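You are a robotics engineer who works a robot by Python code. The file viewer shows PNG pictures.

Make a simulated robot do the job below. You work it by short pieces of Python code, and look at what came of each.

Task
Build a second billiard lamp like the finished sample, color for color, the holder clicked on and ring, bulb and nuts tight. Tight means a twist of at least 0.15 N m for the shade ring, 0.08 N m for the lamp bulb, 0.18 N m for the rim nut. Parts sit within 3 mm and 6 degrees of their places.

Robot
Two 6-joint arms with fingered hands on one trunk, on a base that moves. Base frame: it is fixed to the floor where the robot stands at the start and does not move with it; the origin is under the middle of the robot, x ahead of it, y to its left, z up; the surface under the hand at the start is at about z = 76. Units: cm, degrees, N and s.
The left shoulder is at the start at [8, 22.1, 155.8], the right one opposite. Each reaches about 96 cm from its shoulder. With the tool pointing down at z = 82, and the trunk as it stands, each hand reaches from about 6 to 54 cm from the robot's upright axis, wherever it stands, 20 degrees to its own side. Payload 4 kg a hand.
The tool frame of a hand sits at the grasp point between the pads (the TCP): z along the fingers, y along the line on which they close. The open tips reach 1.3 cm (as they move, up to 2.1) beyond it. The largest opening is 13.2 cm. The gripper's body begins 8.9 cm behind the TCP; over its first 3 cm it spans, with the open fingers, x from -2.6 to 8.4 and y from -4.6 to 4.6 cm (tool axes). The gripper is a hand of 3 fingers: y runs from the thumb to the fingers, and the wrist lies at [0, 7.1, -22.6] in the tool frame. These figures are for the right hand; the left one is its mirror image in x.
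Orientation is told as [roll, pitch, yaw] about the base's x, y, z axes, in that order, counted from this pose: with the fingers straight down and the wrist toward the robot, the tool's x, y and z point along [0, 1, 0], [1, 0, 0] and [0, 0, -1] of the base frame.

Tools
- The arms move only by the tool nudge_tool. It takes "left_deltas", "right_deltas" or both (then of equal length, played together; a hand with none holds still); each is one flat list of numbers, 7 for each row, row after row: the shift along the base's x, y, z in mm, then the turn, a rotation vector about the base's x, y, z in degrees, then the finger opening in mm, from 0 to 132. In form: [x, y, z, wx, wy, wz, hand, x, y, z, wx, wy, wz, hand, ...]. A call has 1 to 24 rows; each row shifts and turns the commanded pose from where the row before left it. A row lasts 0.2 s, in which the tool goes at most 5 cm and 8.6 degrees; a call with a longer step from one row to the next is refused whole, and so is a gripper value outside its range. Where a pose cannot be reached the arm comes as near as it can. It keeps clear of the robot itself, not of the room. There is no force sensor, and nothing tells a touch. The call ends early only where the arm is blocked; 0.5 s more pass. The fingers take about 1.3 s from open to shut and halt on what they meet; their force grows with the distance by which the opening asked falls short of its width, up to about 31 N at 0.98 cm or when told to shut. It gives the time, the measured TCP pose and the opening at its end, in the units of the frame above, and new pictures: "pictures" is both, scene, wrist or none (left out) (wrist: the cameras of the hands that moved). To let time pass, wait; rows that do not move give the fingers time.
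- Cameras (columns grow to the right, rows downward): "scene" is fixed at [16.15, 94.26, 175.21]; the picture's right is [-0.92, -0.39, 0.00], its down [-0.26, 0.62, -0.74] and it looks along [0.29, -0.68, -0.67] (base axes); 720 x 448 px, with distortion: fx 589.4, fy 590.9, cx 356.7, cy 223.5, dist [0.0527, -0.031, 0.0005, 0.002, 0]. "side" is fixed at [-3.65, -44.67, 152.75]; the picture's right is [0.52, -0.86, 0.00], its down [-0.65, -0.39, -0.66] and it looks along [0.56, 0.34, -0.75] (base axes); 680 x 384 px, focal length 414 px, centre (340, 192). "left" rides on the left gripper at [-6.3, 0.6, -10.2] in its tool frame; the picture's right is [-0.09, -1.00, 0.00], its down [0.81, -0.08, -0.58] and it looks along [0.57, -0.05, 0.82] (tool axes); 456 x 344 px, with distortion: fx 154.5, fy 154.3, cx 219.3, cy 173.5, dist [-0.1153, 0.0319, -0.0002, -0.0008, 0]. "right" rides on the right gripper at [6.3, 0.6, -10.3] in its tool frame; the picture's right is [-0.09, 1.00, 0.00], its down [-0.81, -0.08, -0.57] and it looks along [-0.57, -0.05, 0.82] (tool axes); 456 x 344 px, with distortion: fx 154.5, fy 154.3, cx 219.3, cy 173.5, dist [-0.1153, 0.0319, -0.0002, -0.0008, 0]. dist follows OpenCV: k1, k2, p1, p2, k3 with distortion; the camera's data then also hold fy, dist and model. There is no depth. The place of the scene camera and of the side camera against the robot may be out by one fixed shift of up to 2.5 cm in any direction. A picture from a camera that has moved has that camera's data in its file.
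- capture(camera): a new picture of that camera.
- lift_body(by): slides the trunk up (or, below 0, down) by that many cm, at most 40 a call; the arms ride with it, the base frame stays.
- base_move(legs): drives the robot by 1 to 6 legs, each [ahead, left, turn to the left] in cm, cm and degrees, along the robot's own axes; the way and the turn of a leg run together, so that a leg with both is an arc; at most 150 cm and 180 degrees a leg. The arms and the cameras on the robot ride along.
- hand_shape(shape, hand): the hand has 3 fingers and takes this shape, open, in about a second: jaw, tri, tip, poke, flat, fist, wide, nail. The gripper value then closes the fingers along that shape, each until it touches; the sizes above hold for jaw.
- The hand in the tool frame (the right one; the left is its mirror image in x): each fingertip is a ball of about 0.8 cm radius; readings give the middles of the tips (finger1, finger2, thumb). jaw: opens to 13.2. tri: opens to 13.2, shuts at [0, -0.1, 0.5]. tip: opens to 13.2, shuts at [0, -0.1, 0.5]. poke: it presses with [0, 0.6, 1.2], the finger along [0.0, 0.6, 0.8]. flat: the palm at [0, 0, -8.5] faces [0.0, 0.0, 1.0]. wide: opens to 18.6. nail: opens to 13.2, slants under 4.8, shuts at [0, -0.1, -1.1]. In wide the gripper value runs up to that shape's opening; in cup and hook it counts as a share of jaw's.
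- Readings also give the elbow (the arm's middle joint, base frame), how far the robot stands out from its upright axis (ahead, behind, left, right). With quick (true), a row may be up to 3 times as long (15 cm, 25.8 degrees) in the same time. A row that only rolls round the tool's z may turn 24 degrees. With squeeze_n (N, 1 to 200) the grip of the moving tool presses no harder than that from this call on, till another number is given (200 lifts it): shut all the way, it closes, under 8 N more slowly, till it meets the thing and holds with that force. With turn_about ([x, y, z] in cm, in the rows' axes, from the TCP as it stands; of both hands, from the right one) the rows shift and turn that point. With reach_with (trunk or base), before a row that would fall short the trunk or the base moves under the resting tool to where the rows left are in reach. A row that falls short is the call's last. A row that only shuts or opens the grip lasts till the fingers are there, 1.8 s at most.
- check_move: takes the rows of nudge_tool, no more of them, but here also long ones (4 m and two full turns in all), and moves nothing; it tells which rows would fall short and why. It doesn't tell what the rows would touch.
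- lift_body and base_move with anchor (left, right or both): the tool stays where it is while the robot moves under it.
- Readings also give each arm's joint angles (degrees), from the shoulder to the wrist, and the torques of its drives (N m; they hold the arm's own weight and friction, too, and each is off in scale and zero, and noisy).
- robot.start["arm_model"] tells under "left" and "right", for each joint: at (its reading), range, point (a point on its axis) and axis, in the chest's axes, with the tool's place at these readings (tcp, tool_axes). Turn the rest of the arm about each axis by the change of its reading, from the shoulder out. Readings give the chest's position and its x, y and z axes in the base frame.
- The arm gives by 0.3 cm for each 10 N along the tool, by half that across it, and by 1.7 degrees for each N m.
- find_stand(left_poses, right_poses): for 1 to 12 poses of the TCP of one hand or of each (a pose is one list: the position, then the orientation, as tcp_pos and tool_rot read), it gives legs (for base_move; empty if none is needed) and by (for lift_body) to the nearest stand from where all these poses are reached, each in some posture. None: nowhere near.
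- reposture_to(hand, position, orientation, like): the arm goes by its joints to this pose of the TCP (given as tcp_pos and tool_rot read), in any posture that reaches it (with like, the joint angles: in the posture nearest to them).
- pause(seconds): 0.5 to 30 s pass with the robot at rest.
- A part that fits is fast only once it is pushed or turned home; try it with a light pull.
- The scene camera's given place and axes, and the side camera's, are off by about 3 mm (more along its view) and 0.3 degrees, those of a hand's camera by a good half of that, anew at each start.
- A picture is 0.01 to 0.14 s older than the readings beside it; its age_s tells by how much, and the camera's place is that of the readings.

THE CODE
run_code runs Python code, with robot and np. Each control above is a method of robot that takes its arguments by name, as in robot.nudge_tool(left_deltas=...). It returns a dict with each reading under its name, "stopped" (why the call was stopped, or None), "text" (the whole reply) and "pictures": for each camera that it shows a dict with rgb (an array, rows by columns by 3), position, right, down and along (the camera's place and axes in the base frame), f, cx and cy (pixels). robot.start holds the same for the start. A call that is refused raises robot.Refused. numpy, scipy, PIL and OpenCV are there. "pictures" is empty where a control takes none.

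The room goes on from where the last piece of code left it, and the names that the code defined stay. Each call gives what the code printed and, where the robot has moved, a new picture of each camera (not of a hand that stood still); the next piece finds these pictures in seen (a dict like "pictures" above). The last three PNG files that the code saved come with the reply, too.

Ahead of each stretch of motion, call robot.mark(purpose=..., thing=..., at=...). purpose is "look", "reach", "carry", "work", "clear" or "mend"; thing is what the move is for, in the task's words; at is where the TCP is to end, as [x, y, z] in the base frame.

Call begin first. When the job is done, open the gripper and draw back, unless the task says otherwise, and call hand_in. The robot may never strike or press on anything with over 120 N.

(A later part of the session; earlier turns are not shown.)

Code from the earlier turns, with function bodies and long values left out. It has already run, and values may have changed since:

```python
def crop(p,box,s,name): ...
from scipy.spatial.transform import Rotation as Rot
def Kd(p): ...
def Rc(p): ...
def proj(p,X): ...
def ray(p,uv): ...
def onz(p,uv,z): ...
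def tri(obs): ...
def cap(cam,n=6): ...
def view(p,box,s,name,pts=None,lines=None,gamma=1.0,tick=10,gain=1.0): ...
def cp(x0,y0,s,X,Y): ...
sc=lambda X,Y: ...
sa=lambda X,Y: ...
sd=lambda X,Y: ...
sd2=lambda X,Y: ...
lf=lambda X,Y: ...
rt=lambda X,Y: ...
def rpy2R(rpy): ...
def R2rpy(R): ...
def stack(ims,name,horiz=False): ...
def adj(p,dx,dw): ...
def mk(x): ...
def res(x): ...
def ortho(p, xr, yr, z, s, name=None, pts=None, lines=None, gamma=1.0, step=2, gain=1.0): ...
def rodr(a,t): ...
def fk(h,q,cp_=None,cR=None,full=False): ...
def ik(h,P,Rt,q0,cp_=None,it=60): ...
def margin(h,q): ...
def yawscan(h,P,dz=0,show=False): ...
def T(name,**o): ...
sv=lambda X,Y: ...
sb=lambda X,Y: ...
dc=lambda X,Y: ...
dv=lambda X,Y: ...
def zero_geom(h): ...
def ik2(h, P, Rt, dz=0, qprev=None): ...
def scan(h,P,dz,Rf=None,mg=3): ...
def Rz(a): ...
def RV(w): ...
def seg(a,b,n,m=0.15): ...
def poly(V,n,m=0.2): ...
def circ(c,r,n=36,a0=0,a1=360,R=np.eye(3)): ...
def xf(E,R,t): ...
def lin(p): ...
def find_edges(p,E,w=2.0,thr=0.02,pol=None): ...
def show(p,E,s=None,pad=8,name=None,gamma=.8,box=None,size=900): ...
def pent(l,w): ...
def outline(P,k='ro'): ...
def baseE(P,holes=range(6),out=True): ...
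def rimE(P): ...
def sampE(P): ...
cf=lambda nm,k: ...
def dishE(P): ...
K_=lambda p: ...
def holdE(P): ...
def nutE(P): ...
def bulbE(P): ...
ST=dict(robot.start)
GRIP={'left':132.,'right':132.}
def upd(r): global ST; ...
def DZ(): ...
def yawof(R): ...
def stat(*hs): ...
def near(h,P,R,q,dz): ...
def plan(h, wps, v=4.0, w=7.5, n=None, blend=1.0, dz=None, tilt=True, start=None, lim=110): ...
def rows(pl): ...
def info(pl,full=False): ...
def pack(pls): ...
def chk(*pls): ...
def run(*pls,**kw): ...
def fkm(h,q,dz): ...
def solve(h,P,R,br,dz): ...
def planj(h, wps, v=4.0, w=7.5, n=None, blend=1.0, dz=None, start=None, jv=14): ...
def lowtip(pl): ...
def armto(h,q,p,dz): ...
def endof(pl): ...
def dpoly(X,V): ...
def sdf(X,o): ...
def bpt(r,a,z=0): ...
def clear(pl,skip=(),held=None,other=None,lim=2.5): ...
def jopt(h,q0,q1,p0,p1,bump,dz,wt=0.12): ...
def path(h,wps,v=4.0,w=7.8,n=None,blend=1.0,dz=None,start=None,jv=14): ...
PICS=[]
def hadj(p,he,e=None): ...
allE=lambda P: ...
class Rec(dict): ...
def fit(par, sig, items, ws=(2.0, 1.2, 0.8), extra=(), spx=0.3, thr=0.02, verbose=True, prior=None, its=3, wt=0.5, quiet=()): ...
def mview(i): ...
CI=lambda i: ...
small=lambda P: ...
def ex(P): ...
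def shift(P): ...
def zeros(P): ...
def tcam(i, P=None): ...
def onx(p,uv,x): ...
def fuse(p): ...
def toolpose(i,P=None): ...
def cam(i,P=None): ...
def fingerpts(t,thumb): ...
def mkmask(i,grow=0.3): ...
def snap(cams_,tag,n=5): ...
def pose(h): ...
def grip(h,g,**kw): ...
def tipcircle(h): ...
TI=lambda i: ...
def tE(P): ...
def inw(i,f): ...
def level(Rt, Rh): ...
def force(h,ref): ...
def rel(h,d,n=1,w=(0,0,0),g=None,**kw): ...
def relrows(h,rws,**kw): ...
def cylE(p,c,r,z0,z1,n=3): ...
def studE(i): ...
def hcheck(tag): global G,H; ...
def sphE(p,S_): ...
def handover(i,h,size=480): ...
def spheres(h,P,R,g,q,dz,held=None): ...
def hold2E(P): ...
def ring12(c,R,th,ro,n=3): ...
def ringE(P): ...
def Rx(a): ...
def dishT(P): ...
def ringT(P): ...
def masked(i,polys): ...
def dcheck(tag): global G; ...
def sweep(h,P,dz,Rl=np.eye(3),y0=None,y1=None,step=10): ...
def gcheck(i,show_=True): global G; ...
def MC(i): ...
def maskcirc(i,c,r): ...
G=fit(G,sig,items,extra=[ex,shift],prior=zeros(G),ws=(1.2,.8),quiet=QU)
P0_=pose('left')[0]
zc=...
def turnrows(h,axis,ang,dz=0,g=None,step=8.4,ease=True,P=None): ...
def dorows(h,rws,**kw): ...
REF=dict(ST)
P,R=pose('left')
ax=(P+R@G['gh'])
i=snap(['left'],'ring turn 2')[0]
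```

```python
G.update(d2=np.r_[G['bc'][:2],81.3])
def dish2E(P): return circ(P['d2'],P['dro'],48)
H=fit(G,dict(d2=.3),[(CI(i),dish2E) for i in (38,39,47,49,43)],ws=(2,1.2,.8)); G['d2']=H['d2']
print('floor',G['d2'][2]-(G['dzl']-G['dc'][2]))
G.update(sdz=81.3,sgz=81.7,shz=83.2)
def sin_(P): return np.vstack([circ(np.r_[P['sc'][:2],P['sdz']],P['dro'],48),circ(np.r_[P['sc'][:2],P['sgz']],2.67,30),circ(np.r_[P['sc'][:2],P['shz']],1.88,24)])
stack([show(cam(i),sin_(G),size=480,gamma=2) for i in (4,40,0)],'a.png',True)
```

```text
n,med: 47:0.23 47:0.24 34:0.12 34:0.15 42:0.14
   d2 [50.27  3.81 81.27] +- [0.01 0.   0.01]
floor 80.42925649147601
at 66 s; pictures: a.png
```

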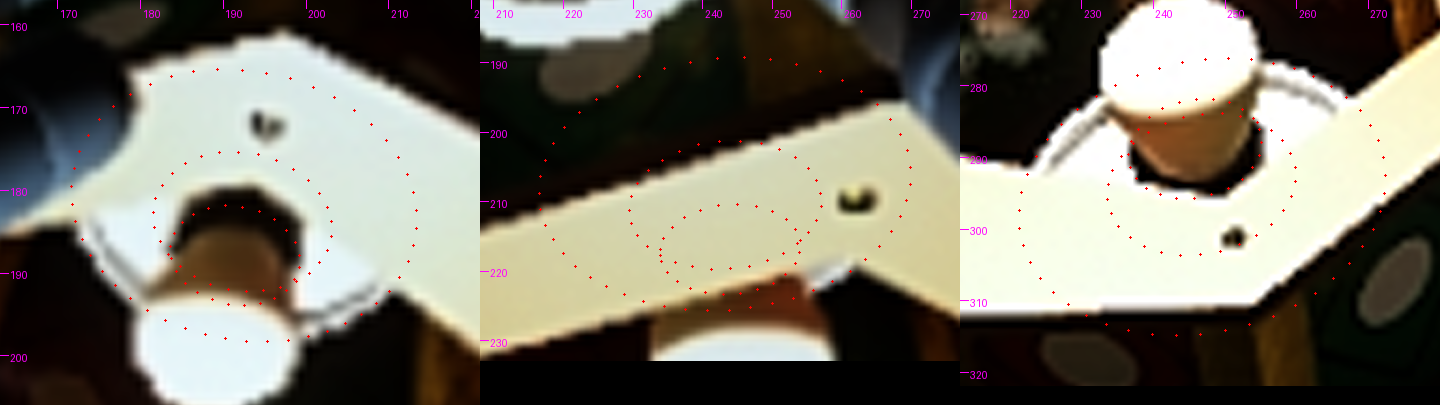

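```python
def rewind(h,back,gopen,up,Ptgt,Rtgt,unload=0.0):
    # open, rise, roll back about the tool's own z, come down to the target pose
    P,R=pose(h); P=P-[0,0,unload]   # commanded pose
    rws=[[0,0,unload*10,0,0,0,gopen],[0,0,0,0,0,0,gopen],[0,0,up*5,0,0,0,gopen],[0,0,up*5,0,0,0,gopen]]
    z=-R[:,2]; n=int(np.ceil(back/22+1)); wts=np.ones(n); wts[0]=wts[-1]=.5
    for w_ in wts: rws.append([0,0,0]+list(z*back*w_/wts.sum())+[gopen])
    R1=RV(z*back)@R; P1=P+[0,0,unload+up]; dw=np.degrees(Rot.from_matrix(Rtgt@R1.T).as_rotvec()); d=(Ptgt-P1)*10
    rws+=[list(np.r_[d[:2],0])+list(dw)+[gopen]]+[[0,0,d[2]*f,0,0,0,gopen] for f in (.4,.4,.2)]
    return rws
P,R=pose('left'); ytg=yawof(R)-360+317
Rt=rpy2R([0,0,ytg])@Rx(-1.6); Pt=np.r_[G['bc'][:2],82.0]-Rt@[0,.12,.27]
print(ytg,solve('left',Pt,Rt,0,DZ()))
rws=rewind('left',317,60,1.4,Pt,Rt,unload=.25)
relrows('left',rws[:1]); print(ST['left_width'],ST['left_tcp_pos'])
try: dorows('left',rws[1:])
except robot.Refused as e: print('refused',e)
stat('left'); i=snap(['left'],'ring regrip open')[0]; gcheck(i); print(Pt)
```

```text
125.33661686640644 [-18.64113284   6.4657932    0.          71.90797182  28.73392865
 -49.45918692 130.70295417]
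5.73 [50.29, 3.83, 82.29]
left tcp [50.28, 3.81, 82.38] rot [0.1, -1.5, 125.0] w 5.91 jaw tips [[-1.13, 3.7, 0.51], [1.16, 3.82, 0.48], [0.05, -3.98, 0.41]] 
    q [-18.5, 6.1, 0.0, 72.2, 29.3, -49.5, 130.0] tq [-0.25, 11.19, 1.81, 8.01, 0.37, 0.4, 0.02]
clock 71.5 dz -3.1 base [-0.05, 0.17, 0.0]
pics [(50, 'left')]
n,med: 41:0.39
   gh [-0.03  0.06  0.28] +- [0.03 0.01 0.05]
   gt [1.88 0.64] +- [0.9  1.04]
   ga -2.74 +- [2.01]
n,med: 151:0.13 27:0.28
   e50 [ 0.06  0.01 -0.02 -0.02  0.01 -0.01] +- [0.01 0.01 0.01 0.05 0.05 0.03]
ring bottom [50.32  3.91 80.92] axis [-0.009 -0.015 -1.   ] holder [50.29  3.87 78.99]
[50.36581302  3.76348832 82.26654413]
at 72 s; pictures: scene, left, side, a.png
```

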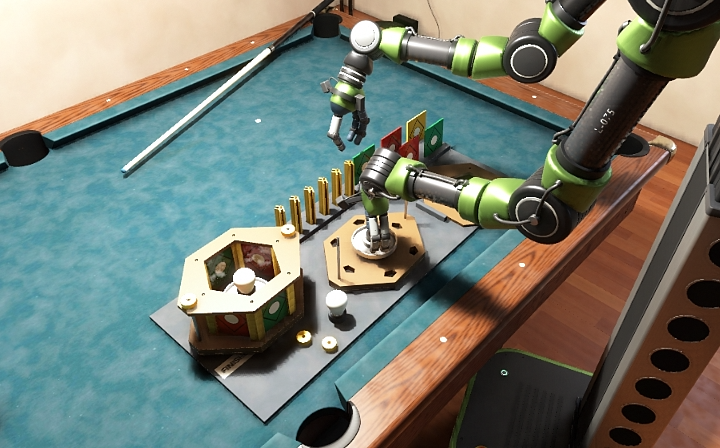

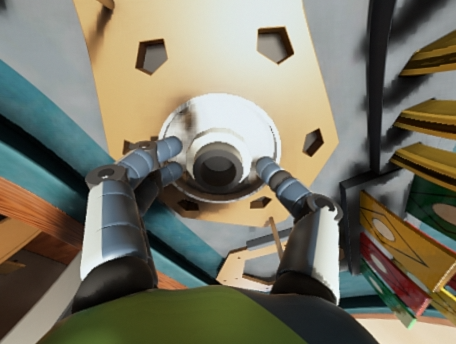

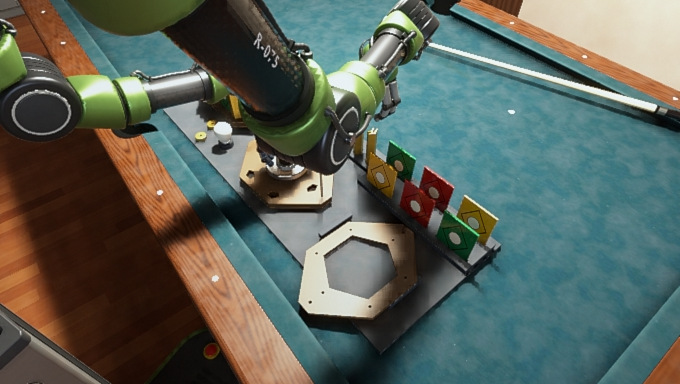

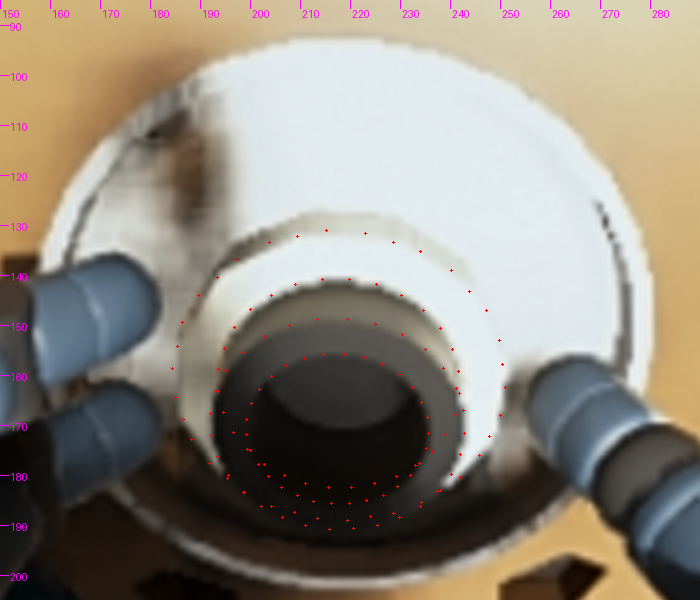

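```python
relrows('left',[[.5,-.3,-1.2,0,0,0,58],[0,0,0,0,0,0,0]],squeeze_n=12); stat('left')
def ringT(P):
    R=RV(np.r_[P['gt'],0]); c=P['gh']; E=ring12(c+R@[0,0,1.2],R,P['ga'],P['gR']); E=E[E[:,0]-c[0]<-1.5]
    if len(E)<11: E=np.vstack([E]+[E[:1]]*(11-len(E)))
    return np.vstack([ring12(c,R,P['ga'],P['gR']),circ(c,P['gri'],30,R=R)])
def phase(i,c,R,ro,h,sgn=-1):
    # edge strength along a 12-gon, for each phase; top face and the near lower edge
    p=tcam(i); sc=[]
    for a in range(0,30,2):
        E1=ring12(c,R,a,ro,5); E2=ring12(c+R@[0,0,h],R,a,ro,5); E2=E2[(E2[:,0]-c[0])*sgn>ro*.45]
        E=np.vstack([E1,E2]); m,n,ok,b=find_edges(p,E,1.5,.02); r=((proj(p,E[:,:3])-m)*n).sum(1)
        k=np.arange(len(E))//5; tot=[]
        for j in np.unique(k):
            s=(k==j)&ok
            if s.sum()>=4: tot.append(np.std(r[s]))
        sc.append(np.mean(tot) if tot else np.nan)
    return int(np.nanargmin(sc)*2),np.round(sc,2)
i=snap(['left'],'ring regripped')[0]; G['ga']=15.; gcheck(i,False); print(phase(i,G['gh'],RV(np.r_[G['gt'],0]),G['gR'],1.2)); print(phase(49,G['gh'],RV(np.r_[G['gt'],0]),G['gR'],1.2))
P,R=pose('left'); ax=(P+R@np.r_[G['gh'][:2],.3]); print(ax)
dorows('left',turnrows('left',ax,-160,dz=-0.15)); stat('left')
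i=snap(['left'],'ring turn 3')[0]; gcheck(i); print(phase(i,G['gh'],RV(np.r_[G['gt'],0]),G['gR'],1.2))
```

```text
left tcp [50.44, 3.81, 82.12] rot [0.1, -1.5, 125.0] w 4.61 jaw tips [[-1.26, 3.1, 0.5], [1.23, 3.18, 0.49], [0.04, -3.08, 0.43]] 
    q [-18.6, 6.4, 0.0, 71.5, 29.4, -49.2, 129.9] tq [0.22, 11.42, 1.77, 8.66, 0.2, 0.37, 0.12]
clock 73.0 dz -3.1 base [-0.05, 0.17, 0.0]
pics [(51, 'left')]
n,med: 32:0.14
   gh [0.1  0.13 0.23] +- [0.03 0.01 0.06]
   gt [ 3.27 -0.08] +- [1.   1.13]
   ga 14.498 +- [1.56]
n,med: 144:0.12 24:0.28
   e51 [ 0.04 -0.01  0.04 -0.07  0.02 -0.02] +- [0.01 0.01 0.01 0.05 0.05 0.03]
ring bottom [50.31  3.83 80.79] axis [ 0.015 -0.026 -1.   ] holder [50.29  3.87 78.99]
(14, array([0.48, 0.45, 0.37, 0.37, 0.32, 0.22, 0.23, 0.14, 0.27, 0.38, 0.37,
       0.48, 0.42, 0.49, 0.5 ]))
(0, array([0.2 , 0.24, 0.21, 0.23, 0.23, 0.29, 0.3 , 0.31, 0.41, 0.34, 0.29,
       0.28, 0.29, 0.28, 0.22]))
[50.28848352  3.86110137 81.91166768]
left tcp [50.14, 3.91, 82.2] rot [-0.3, -1.5, -35.0] w 4.58 jaw tips [[-1.26, 3.1, 0.5], [1.23, 3.18, 0.49], [0.04, -3.08, 0.43]] 
    q [-24.8, 30.9, 0.0, 34.5, -6.3, -103.5, -9.7] tq [-0.47, 15.24, 1.33, 4.68, 0.32, 0.04, -0.13]
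clock 77.7 dz -3.1 base [-0.05, 0.17, 0.0]
pics [(52, 'left')]
n,med: 33:0.24
   gh [0.09 0.13 0.23] +- [0.03 0.01 0.06]
   gt [ 2.63 -1.12] +- [0.94 0.83]
   ga 14.737 +- [2.15]
n,med: 131:0.14 0:0.00
   e52 [-0.02 -0.07 -0.09 -0.01  0.02  0.04] +- [0.01 0.01 0.01 0.05 0.06 0.04]
ring bottom [50.22  3.85 80.63] axis [-0.031 -0.009 -0.999] holder [50.29  3.87 78.99]
(12, array([0.5 , 0.6 , 0.51, 0.56, 0.45, 0.45, 0.45, 0.48, 0.53, 0.46, 0.54,
       0.63, 0.58, 0.6 , 0.57]))
at 78 s; pictures: scene, left, side, a.png
```

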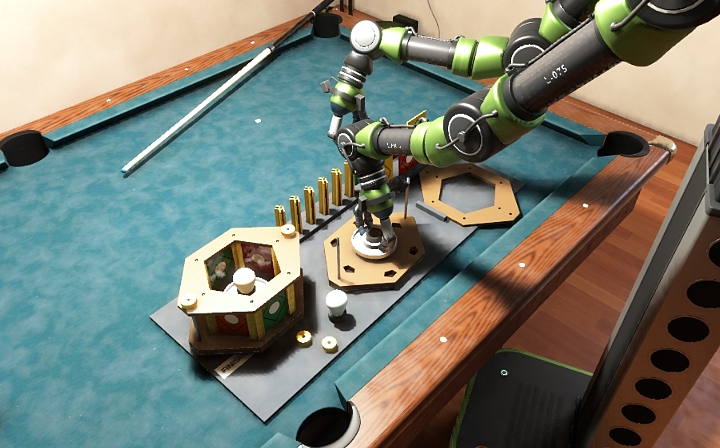

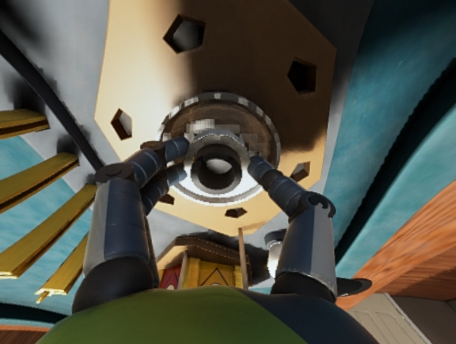

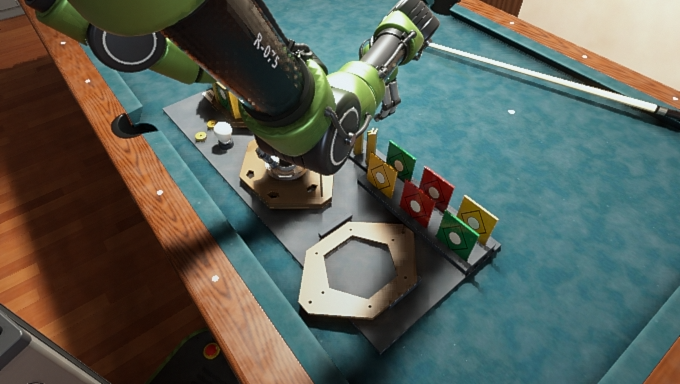

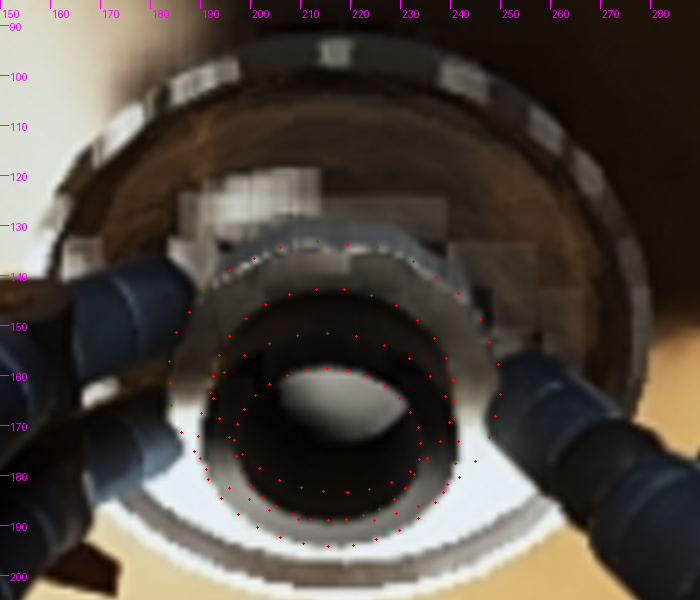

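```python
def rturn(ang,dz,tag):
    P,R=pose('left'); ax=(P+R@np.r_[G['gh'][:2],.3])
    dorows('left',turnrows('left',ax,ang,dz=dz)); stat('left')
    i=snap(['left'],tag)[0]; gcheck(i); print(phase(i,G['gh'],RV(np.r_[G['gt'],0]),G['gR'],1.2))
rturn(-158,-.08,'ring turn 4')
```

```text
left tcp [50.36, 3.86, 81.98] rot [-0.2, -1.6, 166.9] w 4.56 jaw tips [[-1.23, 2.95, 0.51], [1.14, 3.06, 0.54], [0.04, -3.08, 0.43]] 
    q [-25.1, 4.7, 0.0, 73.2, -11.7, -40.6, -161.8] tq [0.29, 10.11, 1.93, 8.83, 0.21, 0.42, 0.1]
clock 82.3 dz -3.1 base [-0.05, 0.17, 0.0]
pics [(53, 'left')]
n,med: 29:0.20
   gh [0.09 0.08 0.24] +- [0.03 0.01 0.07]
   gt [ 2.37 -1.15] +- [1.16 1.25]
   ga 14.421 +- [1.69]
n,med: 123:0.16 15:0.25
   e53 [ 0.03  0.03  0.02  0.    0.   -0.01] +- [0.01 0.01 0.01 0.04 0.06 0.04]
ring bottom [50.33  3.9  80.6 ] axis [ 0.019  0.02  -1.   ] holder [50.29  3.87 78.99]
(12, array([0.45, 0.44, 0.4 , 0.39, 0.36, 0.26, 0.21, 0.24, 0.26, 0.3 , 0.42,
       0.46, 0.47, 0.52, 0.42]))
at 82 s; pictures: scene, left, side, a.png
```

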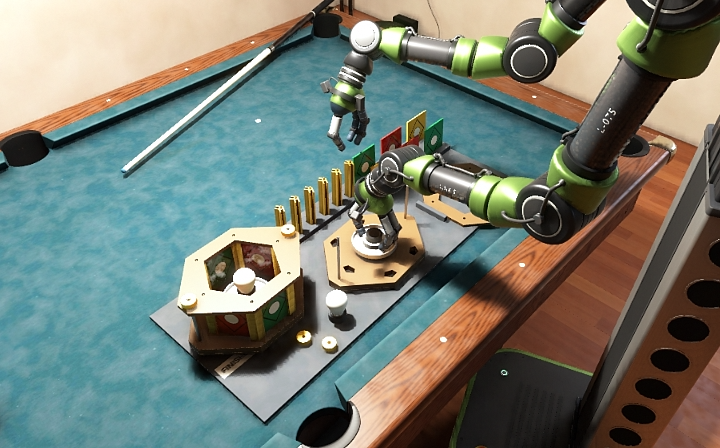

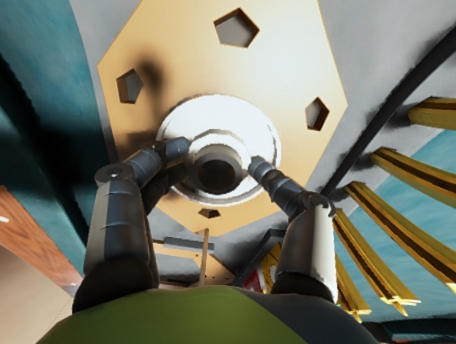

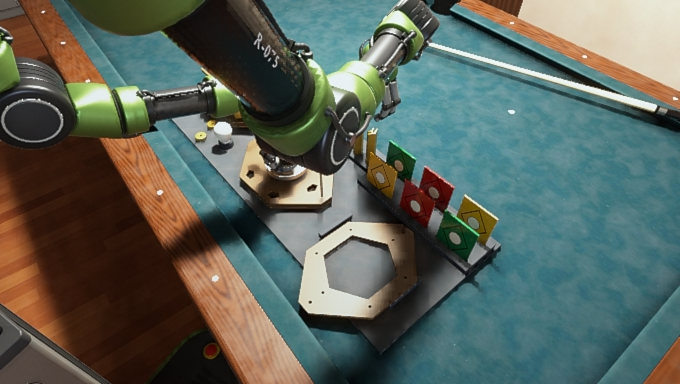

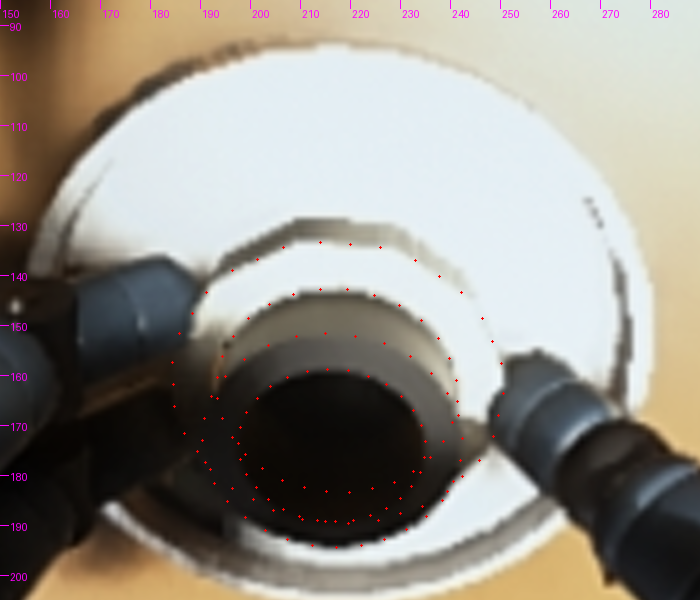

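```python
P,R=pose('left'); ytg=yawof(R)-360+331
Rt=rpy2R([0,0,ytg])@Rx(-1.2); Pt=np.r_[G['bc'][:2],81.8]-Rt@[0,.1,.24]
rws=rewind('left',331,60,1.4,Pt,Rt,unload=.1)
relrows('left',rws[:1]); dorows('left',rws[1:]); print(ST['left_tcp_pos'],Pt.round(2))
e=(Pt-pose('left')[0])*10*.7
relrows('left',[list(e)+[0,0,0,58],[0,0,0,0,0,0,0]]); stat('left')
i=snap(['left'],'ring regripped 2')[0]; gcheck(i,False); print(phase(i,G['gh'],RV(np.r_[G['gt'],0]),G['gR'],1.2))
rturn(-195,-.06,'ring turn 5')
```

```text
[50.25, 3.85, 81.99] [50.37  3.8  82.04]
left tcp [50.35, 3.76, 82.06] rot [0.1, -1.3, 137.8] w 4.57 jaw tips [[-1.2, 3.09, 0.51], [1.15, 3.11, 0.48], [-0.01, -3.13, 0.42]] 
    q [-20.4, 5.1, 0.0, 72.9, 20.1, -43.0, 147.8] tq [-0.44, 11.54, 1.41, 8.43, 0.16, 0.47, 0.07]
clock 89.9 dz -3.1 base [-0.05, 0.17, 0.0]
pics [(54, 'left')]
n,med: 28:0.16
   gh [-0.    0.1   0.21] +- [0.03 0.02 0.07]
   gt [ 2.01 -0.61] +- [1.21 1.25]
   ga 15.247 +- [1.71]
n,med: 152:0.12 21:0.18
   e54 [ 0.08  0.05  0.01 -0.05  0.01  0.09] +- [0.01 0.01 0.01 0.04 0.05 0.03]
ring bottom [50.33  3.88 80.68] axis [ 0.014 -0.003 -1.   ] holder [50.29  3.87 78.99]
(14, array([0.45, 0.42, 0.41, 0.35, 0.27, 0.25, 0.2 , 0.15, 0.21, 0.28, 0.39,
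       0.44, 0.44, 0.47, 0.48]))
left tcp [50.2, 3.91, 82.09] rot [0.2, -1.0, -56.8] w 4.47 jaw tips [[-1.2, 3.09, 0.51], [1.22, 3.07, 0.55], [-0.08, -3.17, 0.41]] 
    q [-27.7, 28.8, 0.0, 38.2, -18.4, -101.6, -27.1] tq [-1.81, 18.18, 1.92, 8.68, 0.68, -0.11, -0.24]
clock 95.9 dz -3.1 base [-0.05, 0.17, 0.0]
pics [(55, 'left')]
n,med: 30:0.15
   gh [-0.04  0.07  0.19] +- [0.03 0.01 0.06]
   gt [ 2.73 -0.44] +- [0.94 0.76]
   ga 14.812 +- [1.6]
n,med: 132:0.13 0:0.00
   e55 [ 0.    0.02 -0.03  0.04  0.01  0.11] +- [0.01 0.01 0.01 0.05 0.05 0.04]
ring bottom [50.16  3.83 80.66] axis [-0.021  0.024 -0.999] holder [50.29  3.87 78.99]
(12, array([0.59, 0.52, 0.53, 0.49, 0.52, 0.39, 0.25, 0.43, 0.43, 0.46, 0.42,
       0.54, 0.48, 0.49, 0.54]))
at 96 s; pictures: scene, left, side, a.png
```

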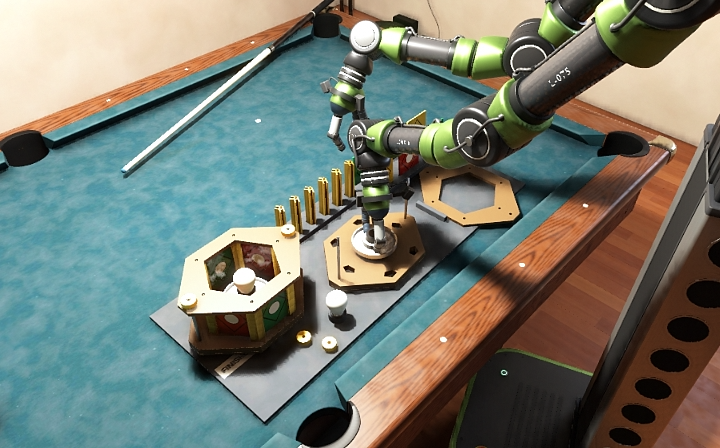

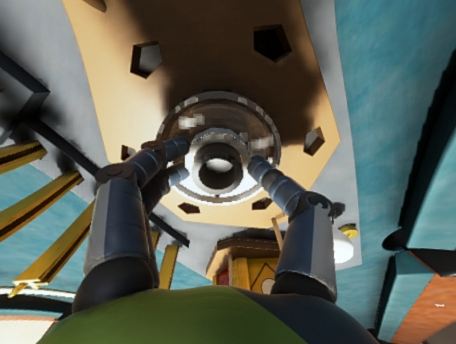

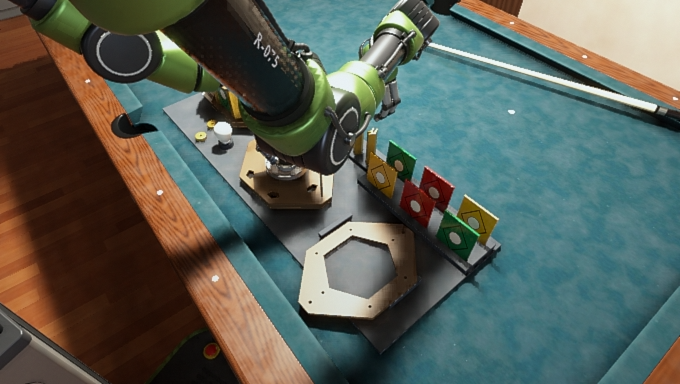

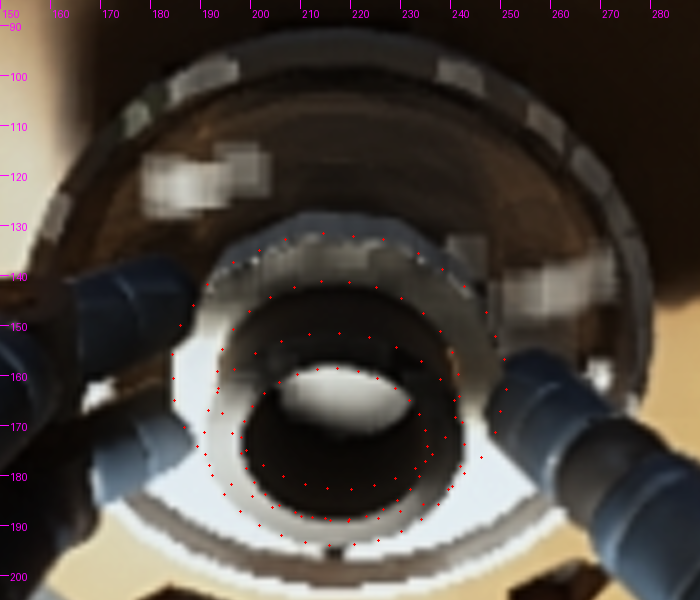

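```python
rturn(-130,-.08,'ring turn 6')
```

```text
left tcp [50.42, 3.87, 81.95] rot [0.2, -0.9, 172.9] w 4.44 jaw tips [[-1.2, 3.09, 0.51], [1.22, 3.07, 0.55], [-0.08, -3.17, 0.41]] 
    q [-26.1, 4.6, 0.0, 73.2, -17.9, -41.5, -151.4] tq [-0.71, 10.92, 1.7, 9.54, 0.38, 0.66, 0.16]
clock 99.8 dz -3.3 base [-0.05, 0.17, 0.0]
pics [(56, 'left')]
n,med: 28:0.22
   gh [-0.04  0.06  0.24] +- [0.03 0.02 0.08]
   gt [ 1.83 -0.57] +- [1.27 1.34]
   ga 13.424 +- [1.93]
n,med: 131:0.12 13:0.13
   e56 [-0.03  0.05  0.03  0.03 -0.    0.  ] +- [0.01 0.01 0.01 0.04 0.06 0.03]
ring bottom [50.32  3.93 80.56] axis [ 0.016  0.004 -1.   ] holder [50.29  3.87 78.99]
(12, array([0.45, 0.4 , 0.4 , 0.31, 0.26, 0.24, 0.21, 0.27, 0.3 , 0.37, 0.45,
       0.33, 0.38, 0.37, 0.41]))
at 100 s; pictures: scene, left, side, a.png
```

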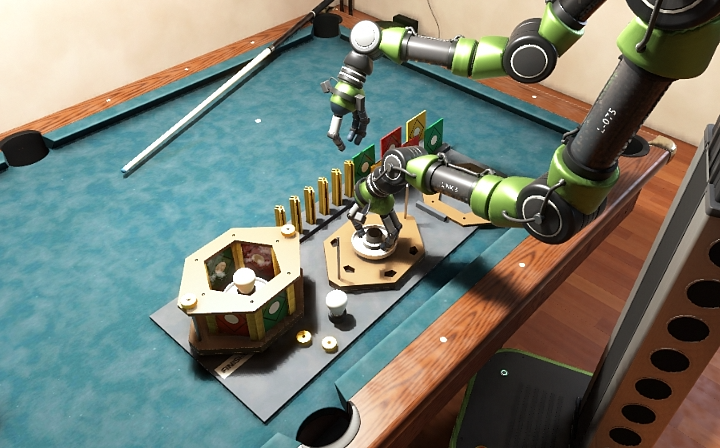

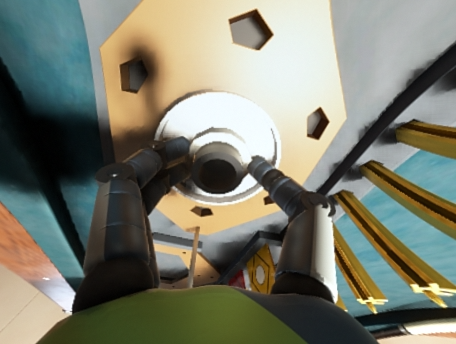

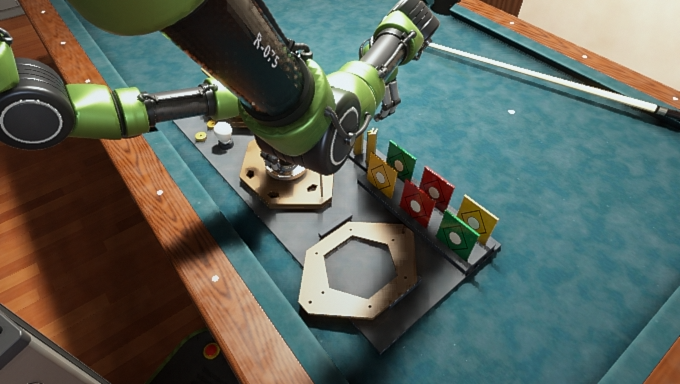

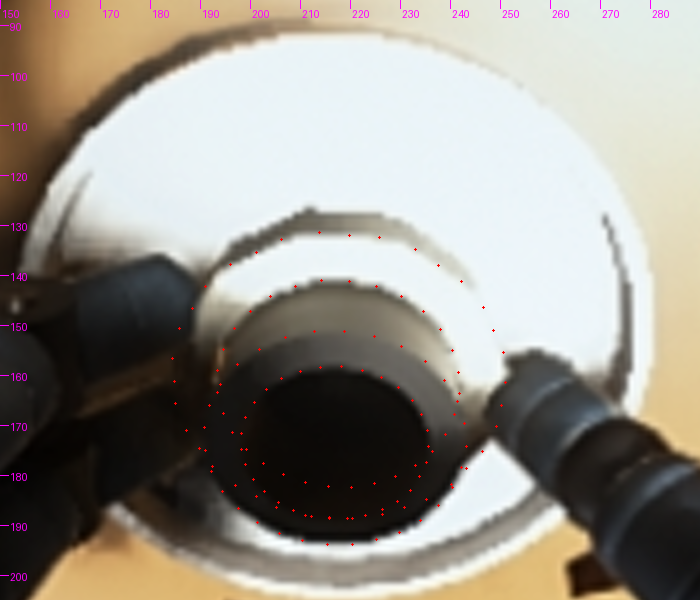

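```python
def ringW(P): return np.vstack([ring12(np.r_[P['bc'][:2]+P['go'],P['gz']],np.eye(3),P['gw'],P['gR'],4),circ(np.r_[P['bc'][:2]+P['go'],P['gz']],P['gri'],40)])
def ringz(i,ga):
    y=yawof(toolpose(i)[1]); H=fit({**G,'gz':81.9,'gw':y+90-ga,'go':np.zeros(2)},dict(gz=.3,gw=5,go=.01),[(CI(i),ringW)],ws=(2,1.2,.8),verbose=False)
    H2=fit(G,dict(hz=.3),[(CI(i),hold2E)],verbose=False)
    return H,H2
ims=[]
for i,ga,tn in ((47,-2,0),(48,-2,150),(49,-2,332),(50,15,332),(51,15,332),(52,15,492),(53,14,650),(54,15,650),(55,14,845),(56,13,975)):
    H,H2=ringz(i,ga); print(i,tn,'ring top %.2f holder top %.2f diff %.2f tcp z %.2f'%(H['gz'],H2['hz'],H2['hz']-H['gz'],toolpose(i)[0][2]),PICS[i]['st']['left_joint torques'])
    if i in(47,49,53,56): ims.append(view(cam(i),(180,118,256,200),6,None,gamma=1.3))
stack(ims,'a.png',True)
```

```text
47 0 ring top 82.17 holder top 83.22 diff 1.05 tcp z 82.46 [-0.2, 8.07, 2.06, 4.93, 0.42, 0.35, 0.15]
48 150 ring top 81.96 holder top 83.20 diff 1.24 tcp z 82.31 [-0.77, 14.13, 1.72, 4.82, 0.11, 0.47, -0.07]
49 332 ring top 81.95 holder top 83.19 diff 1.24 tcp z 82.25 [-0.25, 9.29, 2.12, 7.85, 0.15, 0.58, 0.03]
50 332 ring top 82.00 holder top 83.20 diff 1.19 tcp z 82.39 [-0.25, 11.19, 1.81, 8.01, 0.37, 0.4, 0.02]
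51 332 ring top 82.01 holder top 83.22 diff 1.21 tcp z 82.21 [0.22, 11.42, 1.77, 8.66, 0.2, 0.37, 0.12]
52 492 ring top 81.78 holder top 83.20 diff 1.42 tcp z 82.06 [-0.47, 15.24, 1.33, 4.68, 0.32, 0.04, -0.13]
53 650 ring top 81.82 holder top 83.21 diff 1.39 tcp z 82.04 [0.29, 10.11, 1.93, 8.83, 0.21, 0.42, 0.1]
54 650 ring top 81.85 holder top 83.23 diff 1.38 tcp z 82.09 [-0.44, 11.54, 1.41, 8.43, 0.16, 0.47, 0.07]
55 845 ring top 81.74 holder top 83.19 diff 1.46 tcp z 82.05 [-1.81, 18.18, 1.92, 8.68, 0.68, -0.11, -0.24]
56 975 ring top 81.64 holder top 83.22 diff 1.58 tcp z 82.00 [-0.71, 10.92, 1.7, 9.54, 0.38, 0.66, 0.16]
at 100 s; pictures: a.png
```

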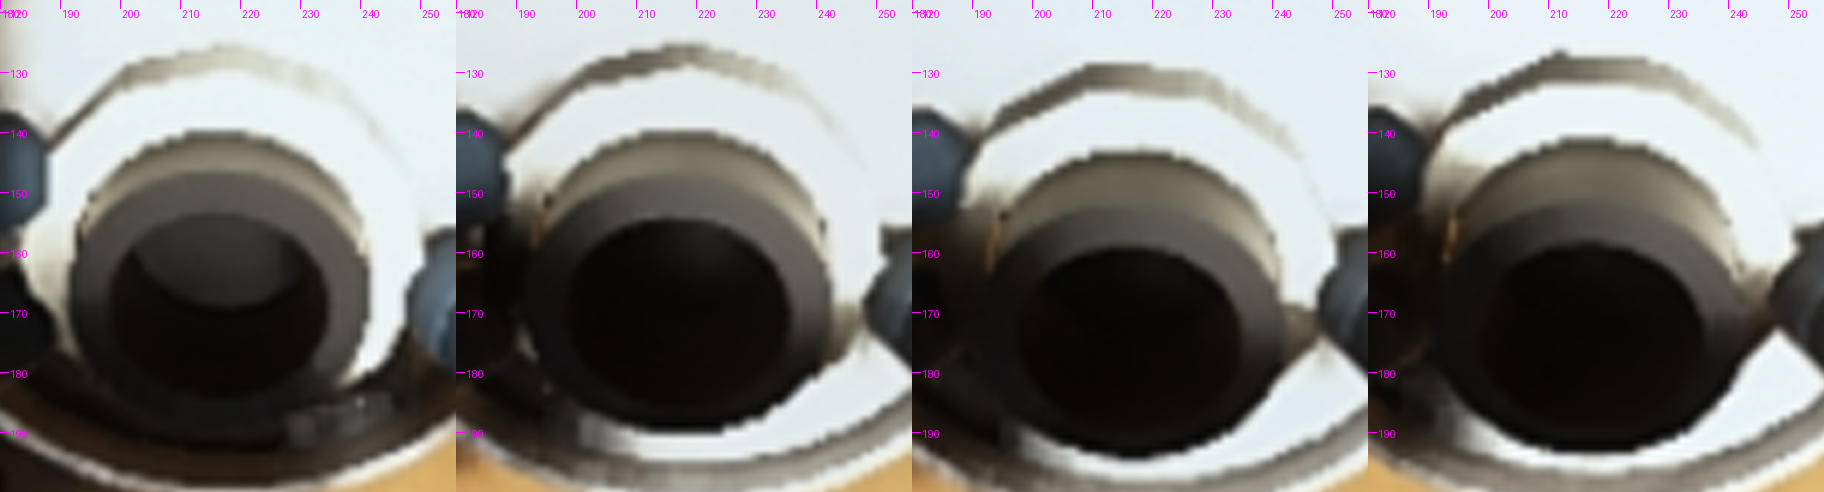

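```python
P,R=pose('left'); back=272; ytg=yawof(R)-360+back
Rt=rpy2R([0,0,ytg])@Rx(-1.0); Pt=np.r_[G['bc'][:2],81.63]-Rt@[0,.1,.36]
rws=rewind('left',back,60,1.4,Pt,Rt,unload=0.0)
relrows('left',rws[:1]); dorows('left',rws[1:]); print(ST['left_tcp_pos'],Pt.round(2))
e=(Pt-pose('left')[0])*10*.7
relrows('left',[list(e)+[0,0,0,58],[0,0,0,0,0,0,0]],squeeze_n=10); stat('left')
i=snap(['left'],'ring regripped 3')[0]; gcheck(i,False); print(phase(i,G['gh'],RV(np.r_[G['gt'],0]),G['gR'],1.2))
rturn(-73,-.02,'ring turn 7')
```

```text
[50.22, 3.59, 82.15] [50.28  3.76 81.99]
left tcp [50.22, 3.77, 82.02] rot [0.1, -1.1, 85.0] w 4.7 jaw tips [[-1.16, 3.25, 0.42], [1.18, 3.17, 0.53], [-0.05, -3.14, 0.37]] 
    q [-15.3, 12.9, 0.0, 62.6, 40.4, -72.2, 88.7] tq [0.48, 11.13, 1.7, 7.34, -0.01, 0.1, 0.06]
clock 106.8 dz -3.2 base [-0.05, 0.17, 0.0]
pics [(57, 'left')]
n,med: 30:0.23
   gh [0.01 0.13 0.25] +- [0.03 0.01 0.06]
   gt [ 0.95 -0.48] +- [1.05 1.25]
   ga 17.785 +- [1.84]
n,med: 143:0.14 59:0.15
   e57 [ 0.14 -0.03 -0.03 -0.05 -0.06  0.01] +- [0.01 0.01 0.01 0.03 0.05 0.03]
ring bottom [50.34  3.88 80.54] axis [ 0.007  0.001 -1.   ] holder [50.29  3.87 78.99]
(18, array([0.45, 0.5 , 0.48, 0.46, 0.46, 0.44, 0.41, 0.25, 0.24, 0.15, 0.2 ,
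       0.29, 0.34, 0.45, 0.44]))
left tcp [50.14, 3.92, 81.93] rot [-0.1, -0.9, 12.4] w 4.66 jaw tips [[-1.19, 3.11, 0.51], [1.24, 3.08, 0.46], [-0.05, -3.14, 0.37]] 
    q [-19.1, 28.5, 0.0, 38.5, 19.6, -100.9, 29.2] tq [-0.59, 15.73, 1.72, 5.32, 0.09, -0.1, 0.01]
clock 109.3 dz -3.2 base [-0.05, 0.17, 0.0]
pics [(58, 'left')]
n,med: 28:0.50
   gh [0.02 0.14 0.22] +- [0.03 0.02 0.06]
   gt [0.74 0.46] +- [1.3  1.24]
   ga 19.439 +- [2.19]
n,med: 144:0.12 0:0.00
   e58 [ 0.06 -0.12  0.04 -0.04  0.01  0.  ] +- [0.01 0.01 0.01 0.05 0.05 0.04]
ring bottom [50.32  3.83 80.55] axis [ 0.001  0.007 -1.   ] holder [50.29  3.87 78.99]
(16, array([0.47, 0.51, 0.49, 0.49, 0.4 , 0.44, 0.36, 0.29, 0.22, 0.28, 0.28,
       0.47, 0.38, 0.44, 0.5 ]))
at 109 s; pictures: scene, left, side, a.png
```

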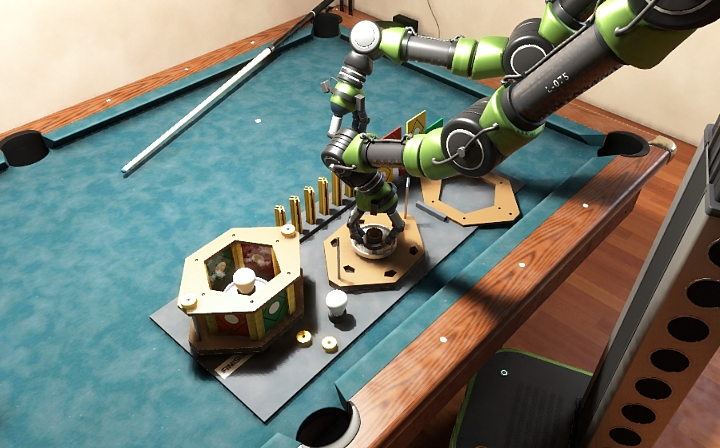

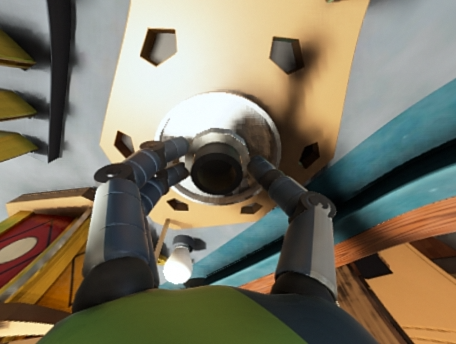

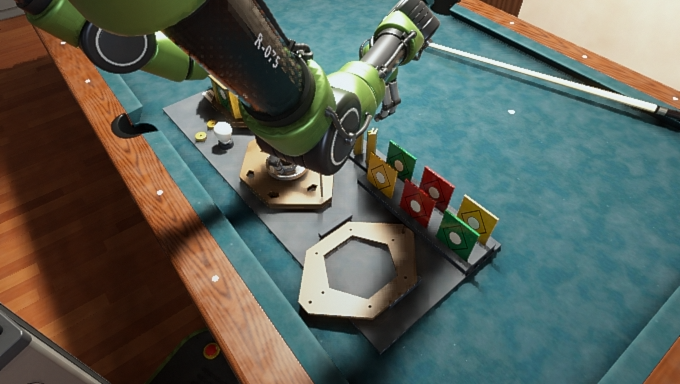

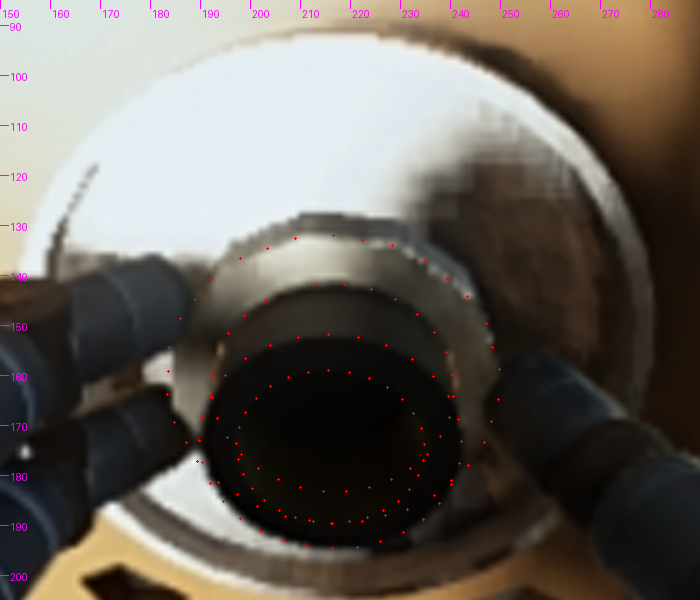

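```python
rturn(-75,-.02,'ring turn 8')
```

```text
left tcp [50.25, 3.99, 81.93] rot [-0.2, -0.8, -62.8] w 4.65 jaw tips [[-1.19, 3.11, 0.51], [1.24, 3.08, 0.46], [-0.05, -3.14, 0.37]] 
    q [-28.0, 28.2, 0.0, 39.0, -21.3, -100.2, -32.4] tq [0.55, 15.63, 1.85, 7.09, -0.89, 0.27, 0.16]
clock 111.8 dz -3.2 base [-0.05, 0.17, 0.0]
pics [(59, 'left')]
n,med: 33:0.26
   gh [-0.05  0.14  0.2 ] +- [0.03 0.01 0.06]
   gt [0.76 1.49] +- [1.1  0.79]
   ga 18.935 +- [1.88]
n,med: 123:0.11 0:0.00
   e59 [-0.05 -0.01  0.    0.01  0.04  0.02] +- [0.01 0.01 0.01 0.05 0.05 0.04]
ring bottom [50.24  3.83 80.58] axis [ 0.02   0.009 -1.   ] holder [50.29  3.87 78.99]
(16, array([0.52, 0.51, 0.52, 0.46, 0.47, 0.42, 0.38, 0.29, 0.27, 0.31, 0.39,
       0.49, 0.41, 0.48, 0.48]))
at 112 s; pictures: scene, left, side, a.png
```

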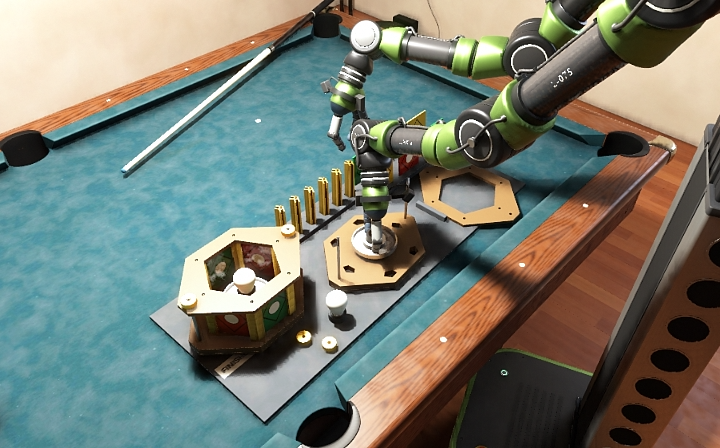

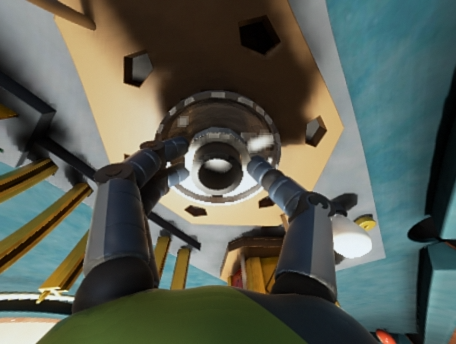

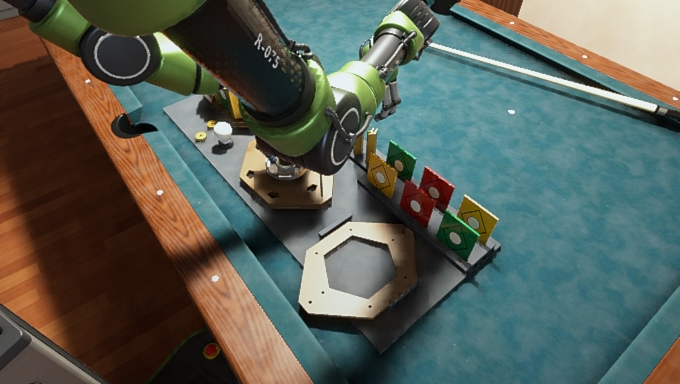

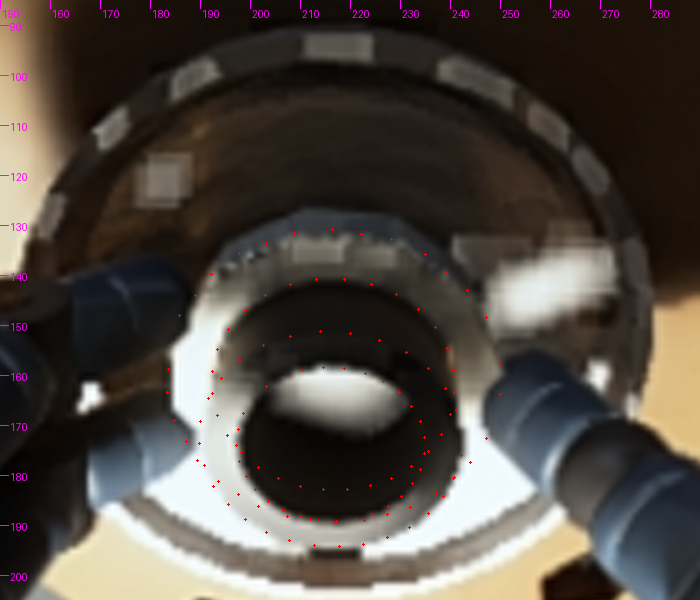

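```python
rturn(-124,-.03,'ring turn 9')
for i,ga,tn in ((56,13,975),(57,18,975),(58,17,1048),(59,17,1123),(60,17,1247)):
    H,H2=ringz(i,ga); print(i,tn,'ring top %.2f holder top %.2f diff %.2f tcp z %.2f'%(H['gz'],H2['hz'],H2['hz']-H['gz'],toolpose(i)[0][2]))
stack([view(cam(i),(150,85,285,205),5,None,gamma=1.3) for i in (56,60)],'a.png',True)
```

```text
left tcp [50.44, 3.84, 81.99] rot [-0.3, -1.0, 173.5] w 4.62 jaw tips [[-1.19, 3.11, 0.51], [1.24, 3.08, 0.46], [-0.05, -3.14, 0.37]] 
    q [-26.3, 4.9, 0.0, 72.8, -18.9, -41.8, -150.3] tq [-0.21, 8.52, 1.62, 8.14, 0.31, 0.52, 0.04]
clock 115.6 dz -3.1 base [-0.05, 0.17, 0.0]
pics [(60, 'left')]
n,med: 28:0.24
   gh [-0.04  0.13  0.17] +- [0.03 0.01 0.07]
   gt [0.44 1.  ] +- [1.3  1.38]
   ga 17.844 +- [2.14]
n,med: 131:0.13 11:0.15
   e60 [ 0.03  0.06  0.01 -0.02  0.   -0.02] +- [0.01 0.01 0.01 0.04 0.06 0.03]
ring bottom [50.27  3.94 80.62] axis [-0.011 -0.012 -1.   ] holder [50.29  3.87 78.99]
(16, array([0.5 , 0.45, 0.44, 0.4 , 0.33, 0.32, 0.29, 0.26, 0.26, 0.34, 0.31,
       0.34, 0.38, 0.43, 0.46]))
56 975 ring top 81.64 holder top 83.22 diff 1.58 tcp z 82.00
57 975 ring top 81.63 holder top 83.23 diff 1.60 tcp z 81.99
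58 1048 ring top 81.57 holder top 83.21 diff 1.64 tcp z 81.96
59 1123 ring top 81.68 holder top 83.23 diff 1.54 tcp z 81.97
60 1247 ring top 81.58 holder top 83.23 diff 1.65 tcp z 81.99
at 116 s; pictures: scene, left, side, a.png
```

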